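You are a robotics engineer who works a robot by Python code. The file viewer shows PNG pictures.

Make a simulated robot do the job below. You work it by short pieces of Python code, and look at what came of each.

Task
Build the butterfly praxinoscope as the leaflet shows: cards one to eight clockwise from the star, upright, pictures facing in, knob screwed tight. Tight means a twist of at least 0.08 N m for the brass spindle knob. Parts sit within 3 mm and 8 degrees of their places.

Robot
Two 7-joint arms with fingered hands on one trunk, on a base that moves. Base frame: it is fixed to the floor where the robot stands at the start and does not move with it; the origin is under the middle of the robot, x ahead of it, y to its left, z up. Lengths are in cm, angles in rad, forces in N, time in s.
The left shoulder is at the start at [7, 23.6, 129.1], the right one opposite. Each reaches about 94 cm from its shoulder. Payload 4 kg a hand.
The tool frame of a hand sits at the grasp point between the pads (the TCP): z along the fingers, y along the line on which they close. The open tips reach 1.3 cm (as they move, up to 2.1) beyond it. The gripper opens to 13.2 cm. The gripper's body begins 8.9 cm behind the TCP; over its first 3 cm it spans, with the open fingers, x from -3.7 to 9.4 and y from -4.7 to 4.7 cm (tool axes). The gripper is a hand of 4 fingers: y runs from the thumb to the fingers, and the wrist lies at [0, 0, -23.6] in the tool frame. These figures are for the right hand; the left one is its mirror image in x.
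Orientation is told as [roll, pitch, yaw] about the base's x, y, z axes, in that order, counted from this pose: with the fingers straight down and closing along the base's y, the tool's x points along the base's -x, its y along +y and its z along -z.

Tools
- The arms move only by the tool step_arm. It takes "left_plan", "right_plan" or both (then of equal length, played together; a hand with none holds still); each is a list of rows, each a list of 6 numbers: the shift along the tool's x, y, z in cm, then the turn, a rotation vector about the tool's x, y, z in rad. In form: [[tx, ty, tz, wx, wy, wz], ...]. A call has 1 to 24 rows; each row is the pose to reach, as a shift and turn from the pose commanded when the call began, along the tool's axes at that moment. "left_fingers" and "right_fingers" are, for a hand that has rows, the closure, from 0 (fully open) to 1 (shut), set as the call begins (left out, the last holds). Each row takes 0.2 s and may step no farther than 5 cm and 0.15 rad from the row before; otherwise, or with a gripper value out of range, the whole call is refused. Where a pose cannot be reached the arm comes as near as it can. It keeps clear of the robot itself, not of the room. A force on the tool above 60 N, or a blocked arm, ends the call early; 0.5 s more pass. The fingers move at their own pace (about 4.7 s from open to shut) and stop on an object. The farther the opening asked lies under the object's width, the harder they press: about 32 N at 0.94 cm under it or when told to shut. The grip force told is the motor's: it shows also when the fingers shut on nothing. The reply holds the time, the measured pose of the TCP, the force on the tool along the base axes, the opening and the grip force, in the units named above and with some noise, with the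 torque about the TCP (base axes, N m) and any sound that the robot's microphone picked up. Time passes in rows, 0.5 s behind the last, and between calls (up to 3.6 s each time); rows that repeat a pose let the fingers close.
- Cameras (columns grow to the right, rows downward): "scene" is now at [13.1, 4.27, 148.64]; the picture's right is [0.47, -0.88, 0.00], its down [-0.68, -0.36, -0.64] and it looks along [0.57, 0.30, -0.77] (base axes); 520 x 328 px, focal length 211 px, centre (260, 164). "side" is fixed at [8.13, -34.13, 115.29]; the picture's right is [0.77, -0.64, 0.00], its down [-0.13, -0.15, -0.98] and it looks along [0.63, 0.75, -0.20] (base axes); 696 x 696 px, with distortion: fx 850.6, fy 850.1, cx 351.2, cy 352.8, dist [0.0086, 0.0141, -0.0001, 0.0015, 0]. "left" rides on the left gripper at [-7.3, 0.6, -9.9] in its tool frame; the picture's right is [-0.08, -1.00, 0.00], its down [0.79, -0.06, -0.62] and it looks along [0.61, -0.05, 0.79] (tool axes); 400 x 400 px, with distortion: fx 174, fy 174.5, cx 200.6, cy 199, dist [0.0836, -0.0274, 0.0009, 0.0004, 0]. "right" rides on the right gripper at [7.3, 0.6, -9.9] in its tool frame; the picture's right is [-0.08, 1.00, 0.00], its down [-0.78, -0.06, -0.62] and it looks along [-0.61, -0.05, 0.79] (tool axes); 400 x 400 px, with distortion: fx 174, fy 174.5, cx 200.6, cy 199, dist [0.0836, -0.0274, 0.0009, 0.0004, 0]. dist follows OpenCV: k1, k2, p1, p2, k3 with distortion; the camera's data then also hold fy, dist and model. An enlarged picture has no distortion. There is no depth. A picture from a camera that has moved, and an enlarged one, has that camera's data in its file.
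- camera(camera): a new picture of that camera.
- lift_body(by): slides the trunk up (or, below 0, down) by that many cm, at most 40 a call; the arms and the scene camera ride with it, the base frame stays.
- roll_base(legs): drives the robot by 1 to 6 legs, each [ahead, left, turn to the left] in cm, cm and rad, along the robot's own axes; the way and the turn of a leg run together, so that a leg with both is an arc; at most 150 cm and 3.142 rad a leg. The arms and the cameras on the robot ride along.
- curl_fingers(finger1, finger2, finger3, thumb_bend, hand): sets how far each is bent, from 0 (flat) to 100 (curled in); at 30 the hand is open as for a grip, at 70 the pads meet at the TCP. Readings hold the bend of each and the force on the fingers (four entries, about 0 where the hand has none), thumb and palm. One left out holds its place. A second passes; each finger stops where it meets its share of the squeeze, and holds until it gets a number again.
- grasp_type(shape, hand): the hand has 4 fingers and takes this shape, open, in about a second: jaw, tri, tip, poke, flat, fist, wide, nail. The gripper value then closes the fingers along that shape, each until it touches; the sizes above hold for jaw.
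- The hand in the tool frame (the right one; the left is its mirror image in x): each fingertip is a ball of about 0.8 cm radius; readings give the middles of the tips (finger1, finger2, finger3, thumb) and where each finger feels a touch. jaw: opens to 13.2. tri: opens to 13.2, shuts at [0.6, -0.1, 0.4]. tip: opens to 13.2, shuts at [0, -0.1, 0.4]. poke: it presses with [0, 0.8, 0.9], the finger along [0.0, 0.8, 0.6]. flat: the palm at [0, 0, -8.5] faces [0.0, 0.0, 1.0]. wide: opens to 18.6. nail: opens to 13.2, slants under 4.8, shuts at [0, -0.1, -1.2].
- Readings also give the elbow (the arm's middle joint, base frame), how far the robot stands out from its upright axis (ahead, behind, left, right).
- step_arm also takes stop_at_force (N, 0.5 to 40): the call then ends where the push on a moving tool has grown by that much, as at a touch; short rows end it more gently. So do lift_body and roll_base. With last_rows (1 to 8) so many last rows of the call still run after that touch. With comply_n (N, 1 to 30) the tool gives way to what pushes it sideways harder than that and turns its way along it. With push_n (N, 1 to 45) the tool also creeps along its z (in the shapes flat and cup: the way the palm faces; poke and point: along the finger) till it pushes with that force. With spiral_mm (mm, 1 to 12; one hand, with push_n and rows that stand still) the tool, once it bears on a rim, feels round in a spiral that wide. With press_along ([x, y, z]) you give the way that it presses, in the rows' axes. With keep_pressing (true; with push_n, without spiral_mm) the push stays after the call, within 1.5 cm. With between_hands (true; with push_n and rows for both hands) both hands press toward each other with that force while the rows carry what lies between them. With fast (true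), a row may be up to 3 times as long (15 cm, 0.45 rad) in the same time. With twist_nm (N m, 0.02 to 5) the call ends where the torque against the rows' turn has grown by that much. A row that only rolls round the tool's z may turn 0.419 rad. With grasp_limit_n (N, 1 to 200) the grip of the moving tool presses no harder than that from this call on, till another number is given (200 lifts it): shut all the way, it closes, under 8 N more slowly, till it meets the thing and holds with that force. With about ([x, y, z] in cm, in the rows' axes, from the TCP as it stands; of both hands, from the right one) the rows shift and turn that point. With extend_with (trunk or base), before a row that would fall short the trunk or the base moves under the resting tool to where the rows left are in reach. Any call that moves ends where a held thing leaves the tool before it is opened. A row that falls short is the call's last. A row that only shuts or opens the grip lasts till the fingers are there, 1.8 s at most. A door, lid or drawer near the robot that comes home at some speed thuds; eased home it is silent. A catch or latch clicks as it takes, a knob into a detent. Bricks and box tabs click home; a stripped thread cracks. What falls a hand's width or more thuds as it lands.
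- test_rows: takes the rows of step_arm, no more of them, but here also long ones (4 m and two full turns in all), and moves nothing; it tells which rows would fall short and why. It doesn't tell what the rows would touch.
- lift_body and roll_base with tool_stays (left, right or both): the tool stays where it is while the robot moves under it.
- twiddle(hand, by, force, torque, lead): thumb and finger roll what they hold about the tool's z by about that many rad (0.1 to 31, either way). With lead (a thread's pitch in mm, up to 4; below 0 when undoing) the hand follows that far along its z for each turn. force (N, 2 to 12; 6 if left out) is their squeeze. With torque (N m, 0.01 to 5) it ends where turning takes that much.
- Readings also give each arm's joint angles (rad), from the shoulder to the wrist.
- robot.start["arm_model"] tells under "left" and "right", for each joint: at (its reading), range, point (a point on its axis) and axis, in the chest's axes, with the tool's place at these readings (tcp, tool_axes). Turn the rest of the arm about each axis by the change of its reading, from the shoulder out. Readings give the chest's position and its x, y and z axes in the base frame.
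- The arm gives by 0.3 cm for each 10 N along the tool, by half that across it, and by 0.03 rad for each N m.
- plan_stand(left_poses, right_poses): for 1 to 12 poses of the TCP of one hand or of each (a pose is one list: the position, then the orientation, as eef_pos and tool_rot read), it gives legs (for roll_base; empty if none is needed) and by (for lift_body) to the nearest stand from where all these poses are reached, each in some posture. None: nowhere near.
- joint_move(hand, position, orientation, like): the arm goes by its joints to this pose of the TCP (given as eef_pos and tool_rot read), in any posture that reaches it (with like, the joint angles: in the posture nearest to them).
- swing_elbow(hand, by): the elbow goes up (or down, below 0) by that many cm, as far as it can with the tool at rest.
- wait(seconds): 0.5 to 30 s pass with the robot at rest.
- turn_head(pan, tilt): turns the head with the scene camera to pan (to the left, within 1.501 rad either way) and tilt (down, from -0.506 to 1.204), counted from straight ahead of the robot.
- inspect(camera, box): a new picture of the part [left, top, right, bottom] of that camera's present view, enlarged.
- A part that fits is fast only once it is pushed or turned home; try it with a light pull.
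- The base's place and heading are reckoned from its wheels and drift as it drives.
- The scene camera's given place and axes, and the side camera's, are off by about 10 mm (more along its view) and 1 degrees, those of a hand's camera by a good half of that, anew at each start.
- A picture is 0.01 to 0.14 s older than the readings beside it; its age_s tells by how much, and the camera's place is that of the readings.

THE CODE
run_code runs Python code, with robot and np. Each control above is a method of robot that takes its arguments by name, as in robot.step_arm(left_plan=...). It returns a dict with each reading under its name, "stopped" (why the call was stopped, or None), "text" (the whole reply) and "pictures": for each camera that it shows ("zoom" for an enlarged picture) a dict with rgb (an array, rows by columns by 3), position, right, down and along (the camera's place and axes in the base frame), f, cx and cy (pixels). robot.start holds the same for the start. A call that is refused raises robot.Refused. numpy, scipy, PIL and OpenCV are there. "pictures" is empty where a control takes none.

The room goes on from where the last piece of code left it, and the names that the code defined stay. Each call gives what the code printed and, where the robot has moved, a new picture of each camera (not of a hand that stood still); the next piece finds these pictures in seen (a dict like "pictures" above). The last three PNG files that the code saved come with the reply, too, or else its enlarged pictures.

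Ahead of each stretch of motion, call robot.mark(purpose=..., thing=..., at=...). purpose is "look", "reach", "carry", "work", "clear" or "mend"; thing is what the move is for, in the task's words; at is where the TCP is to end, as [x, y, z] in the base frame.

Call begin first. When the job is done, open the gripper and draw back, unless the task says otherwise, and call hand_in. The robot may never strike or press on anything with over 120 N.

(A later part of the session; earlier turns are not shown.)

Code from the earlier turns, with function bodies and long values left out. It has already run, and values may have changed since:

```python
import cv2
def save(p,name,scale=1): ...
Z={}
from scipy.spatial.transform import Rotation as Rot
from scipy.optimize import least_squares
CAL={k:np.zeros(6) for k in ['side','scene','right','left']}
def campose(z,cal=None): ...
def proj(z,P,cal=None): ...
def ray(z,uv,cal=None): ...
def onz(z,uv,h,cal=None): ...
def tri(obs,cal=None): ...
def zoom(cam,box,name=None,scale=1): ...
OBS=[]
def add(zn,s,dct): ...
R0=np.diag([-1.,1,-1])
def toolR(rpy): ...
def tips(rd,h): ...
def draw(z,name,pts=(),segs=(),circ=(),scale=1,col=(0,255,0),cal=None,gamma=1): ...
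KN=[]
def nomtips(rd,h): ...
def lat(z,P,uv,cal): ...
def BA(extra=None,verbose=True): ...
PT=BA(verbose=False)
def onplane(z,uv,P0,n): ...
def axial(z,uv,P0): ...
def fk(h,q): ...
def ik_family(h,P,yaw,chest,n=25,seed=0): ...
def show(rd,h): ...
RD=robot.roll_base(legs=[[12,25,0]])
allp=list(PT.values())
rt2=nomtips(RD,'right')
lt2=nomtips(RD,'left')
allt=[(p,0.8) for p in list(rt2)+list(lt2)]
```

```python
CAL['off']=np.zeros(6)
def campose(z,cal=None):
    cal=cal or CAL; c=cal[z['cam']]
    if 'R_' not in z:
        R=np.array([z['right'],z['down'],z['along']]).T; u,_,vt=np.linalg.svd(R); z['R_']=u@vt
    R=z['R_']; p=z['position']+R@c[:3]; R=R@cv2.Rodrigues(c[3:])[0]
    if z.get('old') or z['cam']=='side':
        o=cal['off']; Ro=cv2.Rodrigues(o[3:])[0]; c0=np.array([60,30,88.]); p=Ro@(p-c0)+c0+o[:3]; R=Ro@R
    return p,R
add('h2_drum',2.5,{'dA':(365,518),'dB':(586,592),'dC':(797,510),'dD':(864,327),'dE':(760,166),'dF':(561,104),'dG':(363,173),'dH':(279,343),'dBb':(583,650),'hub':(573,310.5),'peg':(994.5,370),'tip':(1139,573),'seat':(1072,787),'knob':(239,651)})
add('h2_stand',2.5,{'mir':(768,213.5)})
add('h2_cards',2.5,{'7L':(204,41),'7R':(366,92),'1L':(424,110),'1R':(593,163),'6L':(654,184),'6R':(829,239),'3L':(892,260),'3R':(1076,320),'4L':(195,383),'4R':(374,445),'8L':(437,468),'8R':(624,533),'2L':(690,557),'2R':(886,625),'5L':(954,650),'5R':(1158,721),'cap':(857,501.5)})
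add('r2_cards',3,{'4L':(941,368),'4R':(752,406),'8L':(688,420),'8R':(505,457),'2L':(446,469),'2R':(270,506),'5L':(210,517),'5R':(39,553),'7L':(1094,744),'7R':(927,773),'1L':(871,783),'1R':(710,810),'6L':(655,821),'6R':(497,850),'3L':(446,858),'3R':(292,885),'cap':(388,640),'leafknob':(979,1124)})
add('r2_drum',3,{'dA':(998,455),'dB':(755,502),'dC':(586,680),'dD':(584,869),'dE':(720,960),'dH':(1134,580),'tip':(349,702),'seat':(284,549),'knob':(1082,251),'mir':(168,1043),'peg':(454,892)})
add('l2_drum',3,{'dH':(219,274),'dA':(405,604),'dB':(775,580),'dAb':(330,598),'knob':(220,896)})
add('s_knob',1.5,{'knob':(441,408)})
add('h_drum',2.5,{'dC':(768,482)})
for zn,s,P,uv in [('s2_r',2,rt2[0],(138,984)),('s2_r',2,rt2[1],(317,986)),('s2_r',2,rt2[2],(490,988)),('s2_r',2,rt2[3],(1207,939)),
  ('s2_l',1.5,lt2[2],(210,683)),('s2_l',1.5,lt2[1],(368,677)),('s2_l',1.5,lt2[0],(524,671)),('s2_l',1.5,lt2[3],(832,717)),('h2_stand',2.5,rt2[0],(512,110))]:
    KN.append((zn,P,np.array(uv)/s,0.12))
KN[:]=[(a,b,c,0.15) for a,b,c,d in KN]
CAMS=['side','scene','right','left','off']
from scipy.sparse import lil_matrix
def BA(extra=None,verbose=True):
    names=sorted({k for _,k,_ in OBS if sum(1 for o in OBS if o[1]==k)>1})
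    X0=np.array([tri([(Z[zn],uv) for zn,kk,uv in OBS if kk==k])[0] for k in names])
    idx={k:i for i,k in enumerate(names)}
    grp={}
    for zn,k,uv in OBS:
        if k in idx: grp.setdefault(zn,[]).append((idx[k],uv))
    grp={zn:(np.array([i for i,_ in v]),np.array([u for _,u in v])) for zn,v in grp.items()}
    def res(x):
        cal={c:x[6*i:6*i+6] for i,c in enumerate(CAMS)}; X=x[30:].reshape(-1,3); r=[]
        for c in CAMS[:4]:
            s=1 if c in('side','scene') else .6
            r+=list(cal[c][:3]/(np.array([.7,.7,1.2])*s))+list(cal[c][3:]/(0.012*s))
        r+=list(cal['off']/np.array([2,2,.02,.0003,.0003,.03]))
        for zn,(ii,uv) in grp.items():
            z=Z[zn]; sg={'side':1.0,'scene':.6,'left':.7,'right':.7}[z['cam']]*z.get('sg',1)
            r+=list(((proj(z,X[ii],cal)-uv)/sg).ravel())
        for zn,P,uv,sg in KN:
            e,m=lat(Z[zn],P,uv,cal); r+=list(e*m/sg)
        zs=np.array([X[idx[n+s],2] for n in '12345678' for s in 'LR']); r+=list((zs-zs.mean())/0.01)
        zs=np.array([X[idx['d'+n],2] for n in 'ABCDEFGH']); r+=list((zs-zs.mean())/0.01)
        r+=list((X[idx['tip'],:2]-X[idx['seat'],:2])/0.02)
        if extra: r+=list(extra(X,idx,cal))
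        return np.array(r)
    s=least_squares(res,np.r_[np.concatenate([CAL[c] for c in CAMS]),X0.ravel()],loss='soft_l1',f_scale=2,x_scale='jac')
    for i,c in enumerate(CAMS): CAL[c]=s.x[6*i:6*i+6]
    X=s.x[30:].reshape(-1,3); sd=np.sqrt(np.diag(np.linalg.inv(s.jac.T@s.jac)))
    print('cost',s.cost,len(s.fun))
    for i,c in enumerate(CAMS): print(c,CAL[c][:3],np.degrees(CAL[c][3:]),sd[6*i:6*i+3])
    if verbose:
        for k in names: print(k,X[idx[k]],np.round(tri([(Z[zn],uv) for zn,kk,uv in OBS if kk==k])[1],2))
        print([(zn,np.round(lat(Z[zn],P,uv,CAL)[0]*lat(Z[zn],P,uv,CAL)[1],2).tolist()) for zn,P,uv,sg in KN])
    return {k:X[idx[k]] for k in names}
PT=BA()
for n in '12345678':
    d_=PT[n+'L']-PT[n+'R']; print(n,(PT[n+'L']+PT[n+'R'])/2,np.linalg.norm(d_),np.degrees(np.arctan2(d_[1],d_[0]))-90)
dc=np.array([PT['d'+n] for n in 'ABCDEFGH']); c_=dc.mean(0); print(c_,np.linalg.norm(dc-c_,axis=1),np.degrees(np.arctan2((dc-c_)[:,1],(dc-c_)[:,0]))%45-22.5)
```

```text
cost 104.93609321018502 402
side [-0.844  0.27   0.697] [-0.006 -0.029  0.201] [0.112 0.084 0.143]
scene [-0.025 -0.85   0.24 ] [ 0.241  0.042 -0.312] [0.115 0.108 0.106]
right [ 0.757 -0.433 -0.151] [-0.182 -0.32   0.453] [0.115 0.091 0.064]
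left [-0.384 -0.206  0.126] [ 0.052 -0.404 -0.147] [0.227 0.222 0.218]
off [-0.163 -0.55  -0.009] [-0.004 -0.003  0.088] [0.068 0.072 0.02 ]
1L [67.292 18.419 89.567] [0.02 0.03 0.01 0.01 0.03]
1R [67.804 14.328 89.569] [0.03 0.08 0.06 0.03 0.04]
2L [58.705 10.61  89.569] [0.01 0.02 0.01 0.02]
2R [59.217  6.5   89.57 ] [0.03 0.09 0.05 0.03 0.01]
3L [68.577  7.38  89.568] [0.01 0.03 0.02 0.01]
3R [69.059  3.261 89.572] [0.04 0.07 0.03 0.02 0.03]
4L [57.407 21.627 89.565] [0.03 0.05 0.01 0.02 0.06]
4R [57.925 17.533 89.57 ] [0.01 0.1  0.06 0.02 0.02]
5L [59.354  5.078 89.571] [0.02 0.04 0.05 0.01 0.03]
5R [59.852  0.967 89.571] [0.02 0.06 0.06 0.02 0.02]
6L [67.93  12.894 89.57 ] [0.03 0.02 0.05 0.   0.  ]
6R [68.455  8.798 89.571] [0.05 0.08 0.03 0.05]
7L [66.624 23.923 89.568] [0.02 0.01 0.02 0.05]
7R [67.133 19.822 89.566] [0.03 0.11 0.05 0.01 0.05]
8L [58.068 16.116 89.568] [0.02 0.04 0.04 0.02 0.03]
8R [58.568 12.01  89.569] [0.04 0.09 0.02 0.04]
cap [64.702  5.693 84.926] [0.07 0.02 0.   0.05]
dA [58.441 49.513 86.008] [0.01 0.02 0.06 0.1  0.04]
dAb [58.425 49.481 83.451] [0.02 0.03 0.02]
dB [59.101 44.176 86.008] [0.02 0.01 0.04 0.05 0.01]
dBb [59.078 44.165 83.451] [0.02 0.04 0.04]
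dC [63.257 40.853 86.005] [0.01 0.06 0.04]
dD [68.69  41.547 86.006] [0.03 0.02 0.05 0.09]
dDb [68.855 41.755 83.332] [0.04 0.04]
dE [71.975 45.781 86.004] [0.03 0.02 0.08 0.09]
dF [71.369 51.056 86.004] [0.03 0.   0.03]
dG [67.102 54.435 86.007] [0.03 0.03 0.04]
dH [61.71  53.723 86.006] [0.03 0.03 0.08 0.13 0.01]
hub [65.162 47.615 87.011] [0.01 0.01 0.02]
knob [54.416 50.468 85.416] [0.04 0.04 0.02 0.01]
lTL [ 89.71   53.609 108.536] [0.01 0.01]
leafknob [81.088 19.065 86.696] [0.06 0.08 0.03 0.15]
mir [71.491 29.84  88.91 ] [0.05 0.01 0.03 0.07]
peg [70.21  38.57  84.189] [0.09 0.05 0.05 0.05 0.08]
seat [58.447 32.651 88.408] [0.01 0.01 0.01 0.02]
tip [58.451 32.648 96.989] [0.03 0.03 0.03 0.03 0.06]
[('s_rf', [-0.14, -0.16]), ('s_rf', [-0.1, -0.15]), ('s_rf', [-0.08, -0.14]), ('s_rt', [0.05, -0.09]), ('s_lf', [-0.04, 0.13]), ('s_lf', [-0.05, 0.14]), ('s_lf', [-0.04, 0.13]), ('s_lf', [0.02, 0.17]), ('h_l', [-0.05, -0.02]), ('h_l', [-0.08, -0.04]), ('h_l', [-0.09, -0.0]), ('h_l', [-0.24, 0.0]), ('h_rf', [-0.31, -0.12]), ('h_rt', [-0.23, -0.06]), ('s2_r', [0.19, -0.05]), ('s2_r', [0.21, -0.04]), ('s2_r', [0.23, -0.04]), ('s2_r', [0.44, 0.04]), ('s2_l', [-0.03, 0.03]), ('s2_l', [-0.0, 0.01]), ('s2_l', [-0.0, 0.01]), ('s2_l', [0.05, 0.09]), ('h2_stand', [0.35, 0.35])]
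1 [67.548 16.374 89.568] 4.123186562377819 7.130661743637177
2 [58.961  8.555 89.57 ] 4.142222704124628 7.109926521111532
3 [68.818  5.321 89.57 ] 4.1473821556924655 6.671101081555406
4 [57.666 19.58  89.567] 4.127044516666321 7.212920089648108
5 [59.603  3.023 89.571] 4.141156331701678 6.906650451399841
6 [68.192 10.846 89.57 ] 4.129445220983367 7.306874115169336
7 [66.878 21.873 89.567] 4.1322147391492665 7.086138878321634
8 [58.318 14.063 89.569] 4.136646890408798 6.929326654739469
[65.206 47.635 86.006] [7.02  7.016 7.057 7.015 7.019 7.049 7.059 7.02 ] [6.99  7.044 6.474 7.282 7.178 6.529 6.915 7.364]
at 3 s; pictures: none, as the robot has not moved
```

```python
def campose(z,cal=None):
    cal=cal or CAL; c=cal[z['cam']]
    if 'pose' in z: return z['pose']
    if z.get('grp') in cal: c=c+cal[z['grp']]
    if 'R_' not in z:
        R=np.array([z['right'],z['down'],z['along']]).T; u,_,vt=np.linalg.svd(R); z['R_']=u@vt
    R=z['R_']; p=z['position']+R@c[:3]; R=R@cv2.Rodrigues(c[3:])[0]
    if z.get('old') or z['cam']=='side':
        o=cal['off']; Ro=cv2.Rodrigues(o[3:])[0]; c0=np.array([60,30,88.]); p=Ro@(p-c0)+c0+o[:3]; R=Ro@R
    return p,R
for k,g in [('r_cards','r1'),('r2_cards','r2'),('r2_drum','r2'),('l2_drum','l2')]: Z[k]['grp']=g; CAL[g]=np.zeros(6)
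CAMS=['side','scene','right','left','off','r1','r2','l2']
D=np.array([11.68,24.55,0])
pr_=np.array([52.72,25.19,116.82]); pl_=np.mean([np.array([38.92,40.31,108.61])+D,[50.53,64.84,108.67],np.array([46.23-7.33,40.79-.6,118.5-9.88])+D,[57.94-7.33,65.43-.6,118.39-9.88]],0)
mk=lambda h,p:nomtips({h+'_eef_pos':p,h+'_tool_rot':[-0.001,0.002,0.001]},h)
rt,lt,rt2,lt2=mk('right',pr_-D),mk('left',pl_-D),mk('right',pr_),mk('left',pl_)
allT=np.vstack([rt,lt,rt2,lt2])
KN[:]=[(a,allT[np.argmin(np.linalg.norm(allT-b,axis=1))],c,0.1) for a,b,c,d in KN]
def BA(extra=None,verbose=True):
    names=sorted({k for _,k,_ in OBS if sum(1 for o in OBS if o[1]==k)>1})
    X0=np.array([tri([(Z[zn],uv) for zn,kk,uv in OBS if kk==k])[0] for k in names])
    idx={k:i for i,k in enumerate(names)}; grp={}; N=6*len(CAMS)
    for zn,k,uv in OBS:
        if k in idx: grp.setdefault(zn,[]).append((idx[k],uv))
    grp={zn:(np.array([i for i,_ in v]),np.array([u for _,u in v])) for zn,v in grp.items()}
    def res(x):
        cal={c:x[6*i:6*i+6] for i,c in enumerate(CAMS)}; X=x[N:].reshape(-1,3); r=[]
        for c in CAMS[:4]:
            s=1 if c in('side','scene') else .6
            r+=list(cal[c][:3]/(np.array([.7,.7,1.2])*s))+list(cal[c][3:]/(0.012*s))
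        r+=list(cal['off']/np.array([2,2,.02,.0003,.0003,.03]))
        for c in CAMS[5:]: r+=list(cal[c]/np.array([.1,.1,.1,.002,.002,.002]))
        for zn,(ii,uv) in grp.items():
            z=Z[zn]; sg={'side':1.0,'scene':.6,'left':.7,'right':.7}[z['cam']]*z.get('sg',1)
            r+=list(((proj(z,X[ii],cal)-uv)/sg).ravel())
        for zn,P,uv,sg in KN:
            e,m=lat(Z[zn],P,uv,cal); r+=list(e*m/sg)
        zs=np.array([X[idx[n+s],2] for n in '12345678' for s in 'LR']); r+=list((zs-zs.mean())/0.01)
        zs=np.array([X[idx['d'+n],2] for n in 'ABCDEFGH']); r+=list((zs-zs.mean())/0.01)
        r+=list((X[idx['tip'],:2]-X[idx['seat'],:2])/0.02)
        if extra: r+=list(extra(X,idx,cal))
        return np.array(r)
    s=least_squares(res,np.r_[np.concatenate([CAL[c] for c in CAMS]),X0.ravel()],loss='soft_l1',f_scale=2,x_scale='jac')
    for i,c in enumerate(CAMS): CAL[c]=s.x[6*i:6*i+6]
    X=s.x[N:].reshape(-1,3); sd=np.sqrt(np.diag(np.linalg.inv(s.jac.T@s.jac)))
    print('cost',s.cost,len(s.fun))
    for i,c in enumerate(CAMS): print(c,CAL[c][:3],np.degrees(CAL[c][3:]),sd[6*i:6*i+3])
    if verbose:
        for k in names: 
            if not k[0].isdigit(): print(k,X[idx[k]],np.round(tri([(Z[zn],uv) for zn,kk,uv in OBS if kk==k])[1],2))
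        print([(zn,np.round(lat(Z[zn],P,uv,CAL)[0]*lat(Z[zn],P,uv,CAL)[1],2).tolist()) for zn,P,uv,sg in KN])
    return {k:X[idx[k]] for k in names}
PT=BA()
for n in '12345678':
    d_=PT[n+'L']-PT[n+'R']; print(n,(PT[n+'L']+PT[n+'R'])/2,np.linalg.norm(d_),np.degrees(np.arctan2(d_[1],d_[0]))-90)
dc=np.array([PT['d'+n] for n in 'ABCDEFGH']); c_=dc.mean(0); print(c_,np.linalg.norm(dc-c_,axis=1),np.degrees(np.arctan2((dc-c_)[:,1],(dc-c_)[:,0]))%45-22.5)
print(pl_,pr_)
```

```text
cost 69.96372916292134 420
side [-0.711  0.361  0.55 ] [ 0.024 -0.019  0.153] [0.091 0.073 0.109]
scene [-0.24  -0.764  0.301] [ 0.39   0.215 -0.402] [0.093 0.087 0.075]
right [ 0.923 -0.215 -0.069] [-0.112 -0.474  0.262] [0.126 0.119 0.095]
left [-0.418 -0.28   0.038] [ 0.108 -0.455 -0.204] [0.231 0.237 0.23 ]
off [-0.263 -0.604  0.007] [-0.008  0.001  0.04 ] [0.05  0.052 0.02 ]
r1 [-0.023  0.056 -0.027] [-0.043 -0.046  0.06 ] [0.085 0.087 0.084]
r2 [ 0.06  -0.07   0.025] [ 0.034  0.013 -0.04 ] [0.087 0.088 0.084]
l2 [-0.021 -0.015  0.001] [ 0.008 -0.031 -0.015] [0.099 0.099 0.099]
cap [64.951  5.647 84.765] [0.02 0.02 0.   0.04]
dA [58.595 49.589 85.886] [0.02 0.02 0.02 0.05 0.03]
dAb [58.584 49.559 83.315] [0.03 0.03 0.02]
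dB [59.26  44.245 85.886] [0.01 0.01 0.   0.01 0.01]
dBb [59.26  44.245 83.307] [0.02 0.04 0.03]
dC [63.434 40.923 85.884] [0.05 0.05 0.02]
dD [68.902 41.619 85.883] [0.01 0.   0.03 0.02]
dDb [69.087 41.839 83.186] [0.05 0.05]
dE [72.199 45.864 85.882] [0.01 0.04 0.04 0.02]
dF [71.602 51.153 85.882] [0.02 0.   0.02]
dG [67.307 54.53  85.886] [0.02 0.02 0.03]
dH [61.875 53.807 85.884] [0.02 0.01 0.05 0.04 0.02]
hub [65.366 47.703 86.889] [0.02 0.01 0.01]
knob [54.552 50.546 85.288] [0.01 0.03 0.02 0.01]
lTL [ 90.013  53.754 108.514] [0.02 0.02]
leafknob [81.418 19.078 86.55 ] [0.03 0.02 0.02 0.06]
mir [71.739 29.895 88.784] [0.03 0.02 0.03 0.01]
peg [70.428 38.631 84.061] [0.07 0.04 0.05 0.08 0.02]
seat [58.61  32.722 88.28 ] [0.01 0.01 0.01 0.01]
tip [58.607 32.726 96.881] [0.03 0.01 0.01 0.01 0.03]
[('s_rf', [-0.09, -0.06]), ('s_rf', [-0.06, -0.06]), ('s_rf', [-0.05, -0.05]), ('s_rt', [0.03, 0.01]), ('s_lf', [-0.06, 0.11]), ('s_lf', [-0.09, 0.12]), ('s_lf', [-0.09, 0.11]), ('s_lf', [0.01, 0.13]), ('h_l', [-0.01, -0.02]), ('h_l', [-0.03, -0.04]), ('h_l', [-0.04, 0.01]), ('h_l', [-0.14, -0.01]), ('h_rf', [-0.14, -0.14]), ('h_rt', [-0.12, -0.08]), ('s2_r', [0.1, -0.15]), ('s2_r', [0.12, -0.15]), ('s2_r', [0.12, -0.15]), ('s2_r', [0.3, -0.03]), ('s2_l', [-0.01, 0.05]), ('s2_l', [0.01, 0.04]), ('s2_l', [0.0, 0.03]), ('s2_l', [0.07, 0.14]), ('h2_stand', [0.33, 0.2])]
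1 [67.798 16.384 89.427] 4.140375371941496 7.2169653605430995
2 [59.172  8.537 89.427] 4.154601662539516 7.065766241904072
3 [69.088  5.277 89.429] 4.165163772611019 6.634501842118652
4 [57.857 19.609 89.425] 4.1451433074750845 7.20787019386087
5 [59.817  2.978 89.428] 4.162753246740424 6.942932856593515
6 [68.453 10.828 89.429] 4.153335170708372 7.415367804631103
7 [67.119 21.91  89.427] 4.15037764720931 7.1787857692426655
8 [58.519 14.069 89.427] 4.155961689169041 7.014807044987592
[65.397 47.716 85.884] [7.055 7.051 7.071 7.033 7.05  7.093 7.077 7.035] [7.103 6.992 6.381 7.393 7.264 6.479 6.838 7.535]
[ 50.58   64.817 108.602] [ 52.72  25.19 116.82]
at 3 s; pictures: none, as the robot has not moved
```

```python
def lat(z,P,uv,cal):
    if z.get('old'):
        o=cal['off']; c0=np.array([60,30,88.]); P=cv2.Rodrigues(o[3:])[0]@(P-c0)+c0+o[:3]
    p,R=campose(z,cal); q=(P-p)@R
    return (np.array([z['f']*q[0]/q[2]+z['cx'],z['f']*q[1]/q[2]+z['cy']])-uv), q[2]/z['f']
OBS[:]=[o for o in OBS if o[1]!='dDb']
PT=BA()
for n in '12345678':
    d_=PT[n+'L']-PT[n+'R']; print(n,(PT[n+'L']+PT[n+'R'])/2,np.linalg.norm(d_),np.degrees(np.arctan2(d_[1],d_[0]))-90)
dc=np.array([PT['d'+n] for n in 'ABCDEFGH']); c_=dc.mean(0); print(c_,np.linalg.norm(dc-c_,axis=1),np.degrees(np.arctan2((dc-c_)[:,1],(dc-c_)[:,0]))%45-22.5)
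```

```text
cost 51.291780874661676 416
side [-0.436  0.443  0.023] [ 0.013 -0.116  0.093] [0.104 0.071 0.15 ]
scene [ 0.13  -0.414  0.042] [ 0.434  0.174 -0.542] [0.092 0.082 0.091]
right [ 0.424 -0.311 -0.14 ] [-0.16  -0.415  0.149] [0.114 0.12  0.099]
left [-0.073 -0.172  0.199] [ 0.044 -0.29  -0.158] [0.208 0.23  0.225]
off [-0.211 -0.654  0.012] [0.005 0.004 0.048] [0.06  0.049 0.019]
r1 [-0.024  0.053 -0.032] [-0.042 -0.051  0.061] [0.085 0.087 0.085]
r2 [ 0.046 -0.072  0.029] [ 0.03   0.022 -0.048] [0.085 0.088 0.084]
l2 [-0.004 -0.01   0.004] [ 0.003 -0.021 -0.012] [0.098 0.098 0.099]
cap [64.897  5.156 84.752] [0.02 0.02 0.   0.04]
dA [58.421 49.109 85.865] [0.01 0.03 0.02 0.05 0.03]
dAb [58.407 49.073 83.293] [0.03 0.03 0.02]
dB [59.096 43.761 85.866] [0.01 0.01 0.01 0.01 0.01]
dBb [59.1   43.763 83.284] [0.02 0.04 0.02]
dC [63.288 40.452 85.863] [0.05 0.05 0.02]
dD [68.761 41.164 85.863] [0.01 0.01 0.03 0.02]
dE [72.053 45.419 85.861] [0.01 0.05 0.04 0.02]
dF [71.441 50.708 85.861] [0.02 0.   0.02]
dG [67.131 54.074 85.865] [0.02 0.03 0.03]
dH [61.695 53.337 85.863] [0.03 0.01 0.05 0.04 0.02]
hub [65.204 47.239 86.87 ] [0.02 0.01 0.01]
knob [54.373 50.058 85.264] [0.01 0.03 0.02 0.01]
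lTL [ 89.871  53.379 108.518] [0.02 0.02]
leafknob [81.357 18.639 86.537] [0.03 0.02 0.02 0.06]
mir [71.628 29.44  88.77 ] [0.03 0.02 0.03 0.01]
peg [70.299 38.176 84.041] [0.07 0.03 0.05 0.08 0.02]
seat [58.473 32.235 88.265] [0.   0.   0.01 0.01]
tip [58.468 32.241 96.867] [0.03 0.01 0.01 0.01 0.03]
[('s_rf', [-0.07, -0.06]), ('s_rf', [-0.04, -0.05]), ('s_rf', [-0.02, -0.05]), ('s_rt', [0.06, 0.02]), ('s_lf', [-0.03, 0.09]), ('s_lf', [-0.05, 0.11]), ('s_lf', [-0.05, 0.1]), ('s_lf', [0.03, 0.12]), ('h_l', [0.06, 0.01]), ('h_l', [0.04, -0.01]), ('h_l', [0.04, 0.04]), ('h_l', [-0.07, 0.04]), ('h_rf', [-0.04, -0.05]), ('h_rt', [0.0, 0.04]), ('s2_r', [-0.03, -0.13]), ('s2_r', [-0.03, -0.13]), ('s2_r', [-0.03, -0.13]), ('s2_r', [0.06, -0.0]), ('s2_l', [0.04, 0.0]), ('s2_l', [0.06, -0.0]), ('s2_l', [0.04, -0.01]), ('s2_l', [0.05, 0.1]), ('h2_stand', [-0.07, -0.11])]
1 [67.717 15.91  89.414] 4.143711760476467 7.376978121358448
2 [59.099  8.038 89.415] 4.1593410914062705 7.222001692248639
3 [69.039  4.796 89.417] 4.16974048395393 6.805312013118382
4 [57.753 19.114 89.412] 4.147448708450918 7.36161356741907
5 [59.76   2.476 89.415] 4.16671563080456 7.097686915902202
6 [68.388 10.351 89.417] 4.156925622956734 7.559070419848567
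7 [67.022 21.438 89.414] 4.153089895785395 7.339074694053323
8 [58.43  13.573 89.414] 4.157805822079092 7.169475009570178
[65.236 47.253 85.864] [7.063 7.063 7.075 7.036 7.059 7.102 7.079 7.039] [7.268 7.128 6.522 7.569 7.443 6.611 6.975 7.696]
at 3 s; pictures: none, as the robot has not moved
```

```python
from scipy.spatial.transform import Slerp
from scipy.ndimage import gaussian_filter1d
BZ=83.28; BY=np.radians(7.25)
Ry=lambda deg:toolR([0,0,np.radians(deg)])
CMD={'left':[pl_.copy(),toolR([-0.001,0.002,0.0])],'right':[pr_.copy(),toolR([-0.002,0.003,0.002])]}
LOG=[]
def yawof(R): return np.degrees(Rot.from_matrix(R@R0.T).as_euler('xyz')[2])
def path(h,wps,R1=None,turn=None,n=None,v=3.5,w=0.14,rnd=1.0,rot_win=(0,1)):
    """smooth path through waypoints; turn: total yaw in deg if more than the short way"""
    p0,Ra=CMD[h]; R1=Ra if R1 is None else R1
    P=np.array([p0]+[np.array(x,float) for x in wps]); s=np.r_[0,np.cumsum(np.linalg.norm(np.diff(P,axis=0),axis=1)+1e-9)]
    M=600; u=np.linspace(0,s[-1],M); Q=np.stack([np.interp(u,s,P[:,i]) for i in range(3)],1)
    if len(P)>2 and rnd>0:
        sg=min(rnd/s[-1]*M,M/5); E=np.vstack([2*Q[0]-Q[:0:-1],Q,2*Q[-1]-Q[-2::-1]]); Q=gaussian_filter1d(E,sg,axis=0)[M-1:2*M-1]
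    dy=(yawof(R1)-yawof(Ra)+180)%360-180
    if turn is not None: dy+=360*round((turn-dy)/360)
    dy=np.radians(dy); rest=Rot.from_matrix((Rot.from_euler('z',dy).as_matrix()@Ra).T@R1).as_rotvec()
    fr=np.clip((np.linspace(0,1,M)-rot_win[0])/(rot_win[1]-rot_win[0]),0,1)
    cost=np.maximum(np.linalg.norm(np.diff(Q,axis=0),axis=1)/v,np.diff(fr)*np.hypot(dy,np.linalg.norm(rest))/w)+1e-9
    C=np.r_[0,np.cumsum(cost)]
    if n is None: n=int(np.ceil(C[-1]+1.5))
    wt=np.ones(n); k=max(1,min(int(n-C[-1]),n//2)) if n>C[-1]+1 else 0
    for i in range(k): wt[i]=min(wt[i],(i+1)/(k+1)); wt[-1-i]=min(wt[-1-i],(i+1)/(k+1))
    t=np.interp(np.cumsum(wt)/wt.sum()*C[-1],C,np.arange(M))
    out=[]
    for ti in t:
        f_=np.interp(ti,np.arange(M),fr)
        out.append((np.array([np.interp(ti,np.arange(M),Q[:,i]) for i in range(3)]),Rot.from_euler('z',dy*f_).as_matrix()@Ra@Rot.from_rotvec(rest*f_).as_matrix()))
    return out
def rows(h,poses):
    p0,Ra=CMD[h]; return [[float(x) for x in np.r_[Ra.T@(p-p0),Rot.from_matrix(Ra.T@R).as_rotvec()]] for p,R in poses]
def meas(rd,h): return np.array(rd[h+'_eef_pos']),toolR(rd[h+'_tool_rot'])
def run(left=None,right=None,quiet=False,**kw):
    global RD
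    pl={h:p for h,p in (('left',left),('right',right)) if p is not None}
    RD=robot.step_arm(**{h+'_plan':rows(h,p) for h,p in pl.items()},**kw)
    for h,p in pl.items():
        m=meas(RD,h)
        if RD['stopped'] or 'push_n' in kw or 'comply_n' in kw:
            print('  (planned end',p[-1][0],')'); CMD[h]=[m[0].copy(),p[-1][1].copy() if Rot.from_matrix(p[-1][1].T@m[1]).magnitude()<0.02 else m[1]]
        else: CMD[h]=[p[-1][0].copy(),p[-1][1].copy()]
        LOG.append((h,CMD[h][0].copy(),CMD[h][1].copy(),{k:v for k,v in RD.items() if k!='pictures'}))
        if not quiet or RD['stopped']: show(RD,h)
        print('  ',h,'meas-cmd',m[0]-CMD[h][0],np.degrees(Rot.from_matrix(m[1]@CMD[h][1].T).as_rotvec()))
    return RD
def hold(h,n=1): return [(CMD[h][0].copy(),CMD[h][1].copy())]*n
clo=lambda cm:float(np.clip(1-cm/13.2,0,1))
HUB=np.array([65.22,47.245,86.87])
robot.mark(purpose='reach',thing='praxinoscope drum',at=[65.2,47.2,86.4])
RD=robot.grasp_type(shape='tip',hand='left'); RD=robot.grasp_type(shape='tip',hand='right'); print(RD['left_fingertips'],RD['right_fingertips'],RD['left_bend'],RD['left_eef_pos'],RD['right_eef_pos'])
L=path('left',[[64,48.7,95],HUB+[0,0,3]],Ry(0),n=16,rnd=1.5); Rr_=path('right',[[68,11,101]],Ry(97.25),n=16)
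print(robot.test_rows(left_plan=rows('left',L),right_plan=rows('right',Rr_))['text'])
```

```text
[[-2.31, 10.15, -1.19], [-0.01, 7.45, 0.5], [2.29, 10.24, -1.25], [0.0, -7.54, 0.4]] [[2.34, 9.93, -0.91], [0.01, 7.37, 0.53], [-2.34, 9.9, -0.83], [0.02, -7.64, 0.36]] [1.0, 30.0, 1.0, 30.0] [50.6, 64.89, 108.66] [52.69, 25.04, 116.95]
left hand would fall short: row 14, 15, 16 (row 14: joint 1, 2 at its end (1 is at the shoulder); short by 1.4 cm and 0.0 rad; another posture of the arm reaches the last pose; with extend_with the robot looks for a place from which the rows are in reach)
left fingertips at the last pose, as now bent (base frame): [[67.4, 57.3, 91.3], [65.1, 54.5, 89.6], [62.8, 57.3, 91.3], [65.1, 39.5, 89.7]]
right fingertips at the last pose, as now bent (base frame): [[58.3, 7.2, 102.0], [60.5, 9.8, 100.6], [57.7, 11.8, 102.0], [75.4, 11.7, 100.7]]
at 4 s; pictures: scene, side
```

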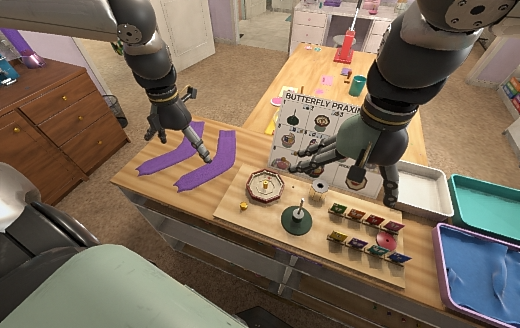

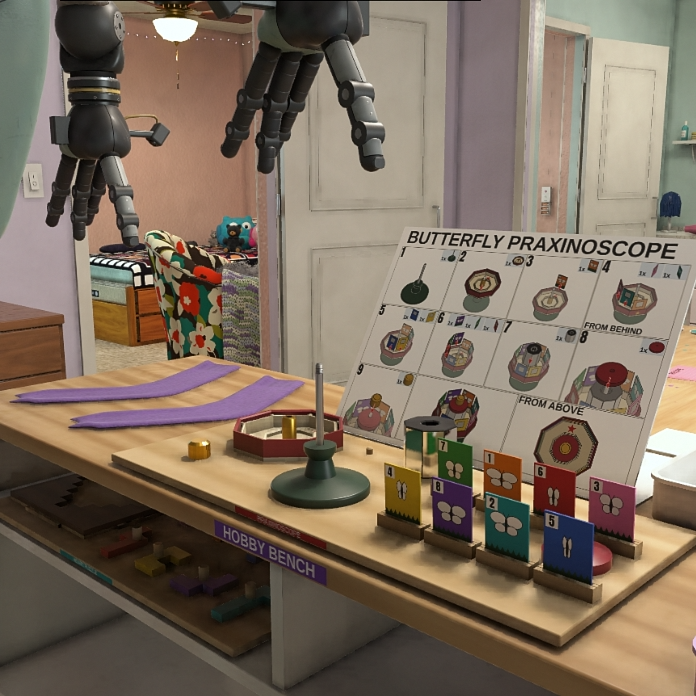

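```python
ch=np.array([12.05,24.75,129.2])
q0=np.array(RD['left_joint angles']); print(fk('left',q0)[0]+ch)
for tgt in ([65.2,47.25,95],[65.2,47.25,86.4]):
    o=ik_family('left',np.array(tgt),0,ch,n=60); print(np.round(o[::3],2))
o=ik_family('left',np.array([65.2,47.25,95]),0,ch,n=80)
for qq in (o[0],o[len(o)//2],o[-2]):
    print(np.round(qq,2))
    for t in np.linspace(0,1,9):
        p,R,pts=fk('left',q0+(qq[:7]-q0)*t); print('   ',np.round(p+ch,1),np.round(R[:,2],2),np.round(pts[3]+ch))
```

```text
[ 50.334  64.688 109.185]
[[  1.58   0.72  -1.68   1.69  -1.47   0.    -2.17  46.95  68.55 129.42]
 [  1.59   0.72  -1.69   1.69  -1.46   0.    -2.17  46.96  68.53 129.53]
 [  1.6    0.71  -1.71   1.69  -1.45   0.01  -2.16  46.97  68.52 129.76]
 [  1.6    0.71  -1.71   1.7   -1.45   0.01  -2.16  46.97  68.51 129.87]
 [  1.61   0.71  -1.72   1.7   -1.44   0.02  -2.16  46.99  68.49 129.99]
 [ -1.15   2.57   0.83   1.77  -1.01   0.25  -2.01  47.27  65.07 139.87]]
[[  1.27   0.69  -1.48   1.56  -1.47  -0.22  -2.29  46.35  67.78 121.24]
 [  1.28   0.69  -1.49   1.56  -1.46  -0.22  -2.29  46.37  67.77 121.32]
 [  1.29   0.69  -1.5    1.57  -1.45  -0.21  -2.29  46.42  67.8  121.56]
 [  1.29   0.69  -1.51   1.57  -1.45  -0.21  -2.28  46.43  67.8  121.58]
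 [  1.36   0.69  -1.62   1.58  -1.39  -0.16  -2.26  46.84  67.82 123.3 ]
 [  1.53   0.67  -1.89   1.62  -1.23  -0.04  -2.2   47.77  67.26 127.32]]
[  1.58   0.72  -1.68   1.69  -1.47   0.    -2.17  46.95  68.54 129.42]
    [ 50.3  64.7 109.2] [ 0.  0. -1.] [ 25.  77. 148.]
    [ 50.4  68.  107.2] [ 0.07 -0.1  -0.99] [ 21.  80. 143.]
    [ 50.8  68.4 103.6] [ 0.1  -0.22 -0.97] [ 20.  82. 137.]
    [52.1 65.9 99.6] [ 0.1  -0.32 -0.94] [ 21.  83. 130.]
    [54.2 61.2 96.2] [ 0.07 -0.39 -0.92] [ 25.  82. 126.]
    [56.6 55.7 93.9] [ 0.01 -0.41 -0.91] [ 30.  80. 123.]
    [59.  50.8 93. ] [-0.04 -0.35 -0.93] [ 37.  77. 122.]
    [61.7 47.7 93.2] [-0.06 -0.21 -0.98] [ 42.  73. 125.]
    [65.2 47.2 95. ] [ 0.  0. -1.] [ 47.  69. 129.]
[  1.6    0.71  -1.71   1.7   -1.45   0.01  -2.16  46.97  68.51 129.87]
    [ 50.3  64.7 109.2] [ 0.  0. -1.] [ 25.  77. 148.]
    [ 50.3  68.  107.2] [ 0.07 -0.11 -0.99] [ 21.  80. 143.]
    [ 50.8  68.3 103.5] [ 0.1  -0.22 -0.97] [ 20.  82. 136.]
    [52.1 65.6 99.5] [ 0.1  -0.33 -0.94] [ 21.  83. 130.]
    [54.2 60.9 96.1] [ 0.07 -0.4  -0.91] [ 25.  82. 126.]
    [56.6 55.3 93.9] [ 0.01 -0.42 -0.91] [ 31.  80. 123.]
    [59.  50.4 93. ] [-0.05 -0.36 -0.93] [ 37.  77. 123.]
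    [61.6 47.5 93.2] [-0.06 -0.22 -0.97] [ 43.  73. 125.]
    [65.2 47.3 95. ] [ 0. -0. -1.] [ 47.  69. 130.]
[  2.08   0.5   -2.47   1.79  -0.86   0.31  -1.95  47.27  63.09 142.51]
    [ 50.3  64.7 109.2] [ 0.  0. -1.] [ 25.  77. 148.]
    [ 50.   66.1 106. ] [ 0.07 -0.2  -0.98] [ 20.  81. 142.]
    [ 50.9  62.9 101.7] [ 0.11 -0.41 -0.91] [ 20.  83. 134.]
    [52.9 56.1 98.1] [ 0.09 -0.57 -0.82] [ 23.  83. 128.]
    [54.7 47.8 95.9] [ 0.01 -0.66 -0.75] [ 29.  81. 124.]
    [55.6 40.7 94.5] [-0.09 -0.65 -0.76] [ 36.  78. 124.]
    [56.4 37.4 93. ] [-0.16 -0.52 -0.84] [ 42.  74. 127.]
    [59.2 39.5 92.2] [-0.14 -0.3  -0.94] [ 46.  69. 134.]
    [65.2 47.3 95. ] [ 0. -0. -1.] [ 47.  63. 143.]
at 4 s; pictures: none, as the robot has not moved
```

```python
L=path('left',[[52,63.5,106]],Ry(0),n=16); Rr_=path('right',[[68,11,101]],Ry(97.25),n=16)
run(left=L,right=Rr_,left_fingers=clo(4.0),right_fingers=clo(2.6))
RD=robot.joint_move(hand='left',position=[65.0,47.6,97.5],orientation=[0,0,0],like=[1.72,0.69,-1.82,1.72,-1.39,0.1,-2.11])
show(RD,'left'); show(RD,'right'); CMD['left']=[np.array([65.0,47.6,97.5]),Ry(0)]
print(RD['left_fingertips'],RD['right_fingertips'])
```

```text
t 8.8 stopped None left pos [51.74, 63.44, 106.24] rot [-0.002, 0.002, 0.001] F [-0.1, -0.1, 0.3] T [0.02, 0.0, -0.02] open 3.89 grip 0.0 
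  ff [0.0, 0.0, 0.0, 0.0, 0.0, 0.0] q [-0.3, 2.168, 0.232, 2.208, -1.121, 0.377, -2.255] chest [12.05, 24.62, 129.15]
  >> left joints allow a turn about the tool's z of [0.698, -5.236]
  >> right joints allow a turn about the tool's z of [3.491, -2.618]
   left meas-cmd [-0.26 -0.06  0.24] [-0.115  0.115  0.057]
t 8.8 stopped None right pos [67.81, 10.7, 101.1] rot [0.002, 0.001, 1.694] F [0.5, -0.3, 0.0] T [-0.03, 0.01, 0.0] open 2.57 grip 0.1 
  ff [0.0, 0.1, 0.0, 0.1, 0.0, 0.0] q [2.068, 0.358, -2.234, 1.663, -1.058, 0.417, -0.436] chest [12.05, 24.62, 129.15]
  >> left joints allow a turn about the tool's z of [0.698, -5.236]
  >> right joints allow a turn about the tool's z of [3.491, -2.618]
   right meas-cmd [-0.19 -0.3   0.1 ] [-0.071  0.107 -0.191]
t 13.9 stopped None left pos [65.0, 47.55, 97.5] rot [0.0, 0.004, -0.003] F [-0.5, 0.2, 0.2] T [0.01, 0.01, 0.01] open 3.89 grip 0.0 
  ff [0.0, 0.0, 0.1, 0.0, 0.1, 0.0] q [1.829, 0.707, -1.943, 1.768, -1.335, 0.152, -2.101] chest [12.23, 24.56, 129.02]
t 13.9 stopped None right pos [67.76, 10.63, 101.05] rot [0.002, 0.001, 1.694] F [-0.6, -1.0, 0.7] T [-0.01, 0.0, 0.0] open 2.57 grip 0.1 
  ff [0.0, 0.0, 0.1, 0.0, 0.0, 0.0] q [2.068, 0.363, -2.227, 1.669, -1.065, 0.415, -0.436] chest [12.23, 24.56, 129.02]
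[[-2.31, 10.15, -1.19], [0.1, 2.82, 0.53], [2.29, 10.24, -1.25], [0.05, -2.85, 0.38]] [[2.26, 10.28, -1.18], [-0.01, 2.11, 0.47], [-2.29, 10.32, -1.22], [0.02, -2.35, 0.4]]
at 14 s; pictures: scene, right, left, side
```

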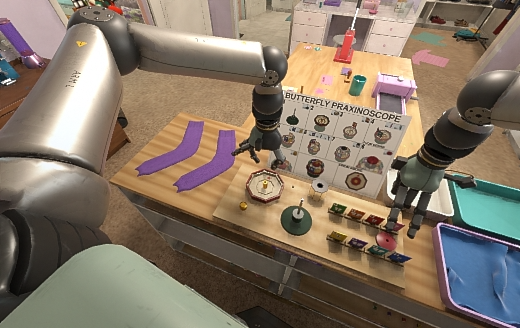

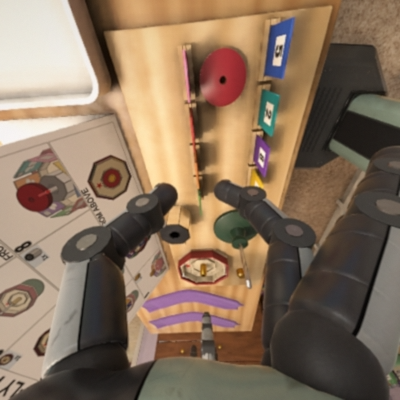

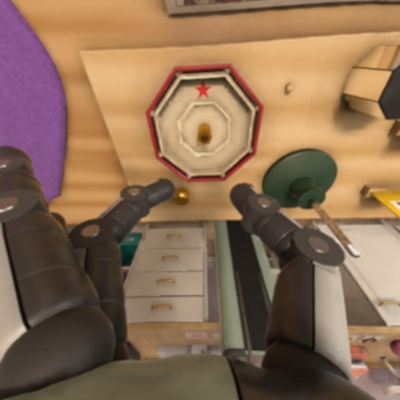

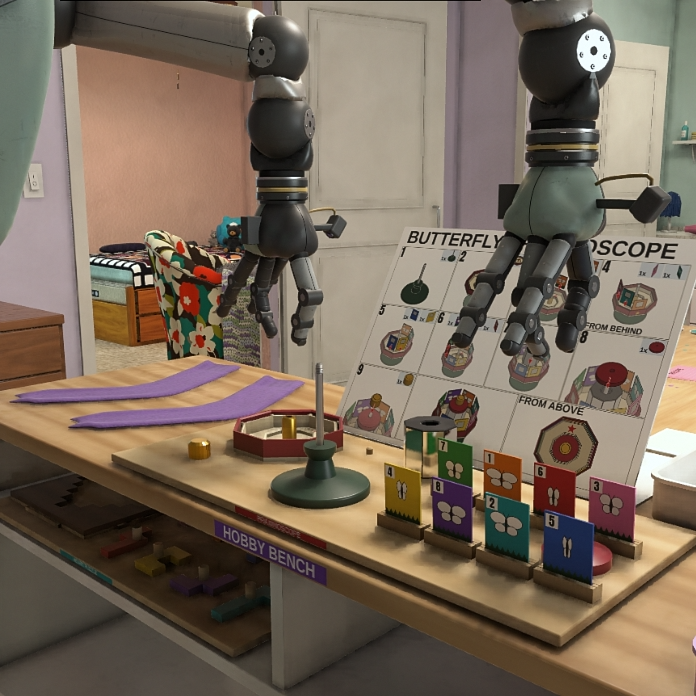

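```python
def fullcam(cam):
    p=dict(robot.camera(camera=cam)['pictures'][cam]); p['cam']=cam; return p
def projd(z,P):
    p,R=campose(z); q=(np.atleast_2d(P)-p)@R
    K=np.array([[z['f'],0,z['cx']],[0,z.get('fy',z['f']),z['cy']],[0,0,1.]])
    return cv2.projectPoints(q,np.zeros(3),np.zeros(3),K,np.array(z.get('dist',np.zeros(5)),float))[0][:,0]
def zat(cam,P,rad):
    """zoom centred on world point P with about rad cm around it"""
    fz=fullcam(cam); p,R=campose(fz); P=np.array(P,float); d=(P-p)/np.linalg.norm(P-p); u=np.cross(d,R[:,1]);u/=np.linalg.norm(u);v=np.cross(d,u)
    uv=projd(fz,np.array([P+rad*u,P-rad*u,P+rad*v,P-rad*v])); H_,W_=fz['rgb'].shape[:2]
    lo=np.clip(uv.min(0),0,[W_,H_]); hi=np.clip(uv.max(0),0,[W_,H_]); c=(lo+hi)/2; hw=np.maximum((hi-lo)/2,[W_/12,H_/12])
    c=np.clip(c,hw,np.array([W_,H_])-hw)
    return zoom(cam,[*(c-hw),*(c+hw)])
allp=list(PT.values())
Z['l3']=zoom('left',[135,55,305,225]); Z['r3']=zoom('right',[130,5,320,195]); Z['r3b']=zoom('right',[150,185,270,305])
for k,n in zip(['l3','r3','r3b'],'abc'): draw(Z[k],n+'.png',pts=allp,scale=3)
```

```text
at 14 s; pictures: a.png, b.png, c.png
```

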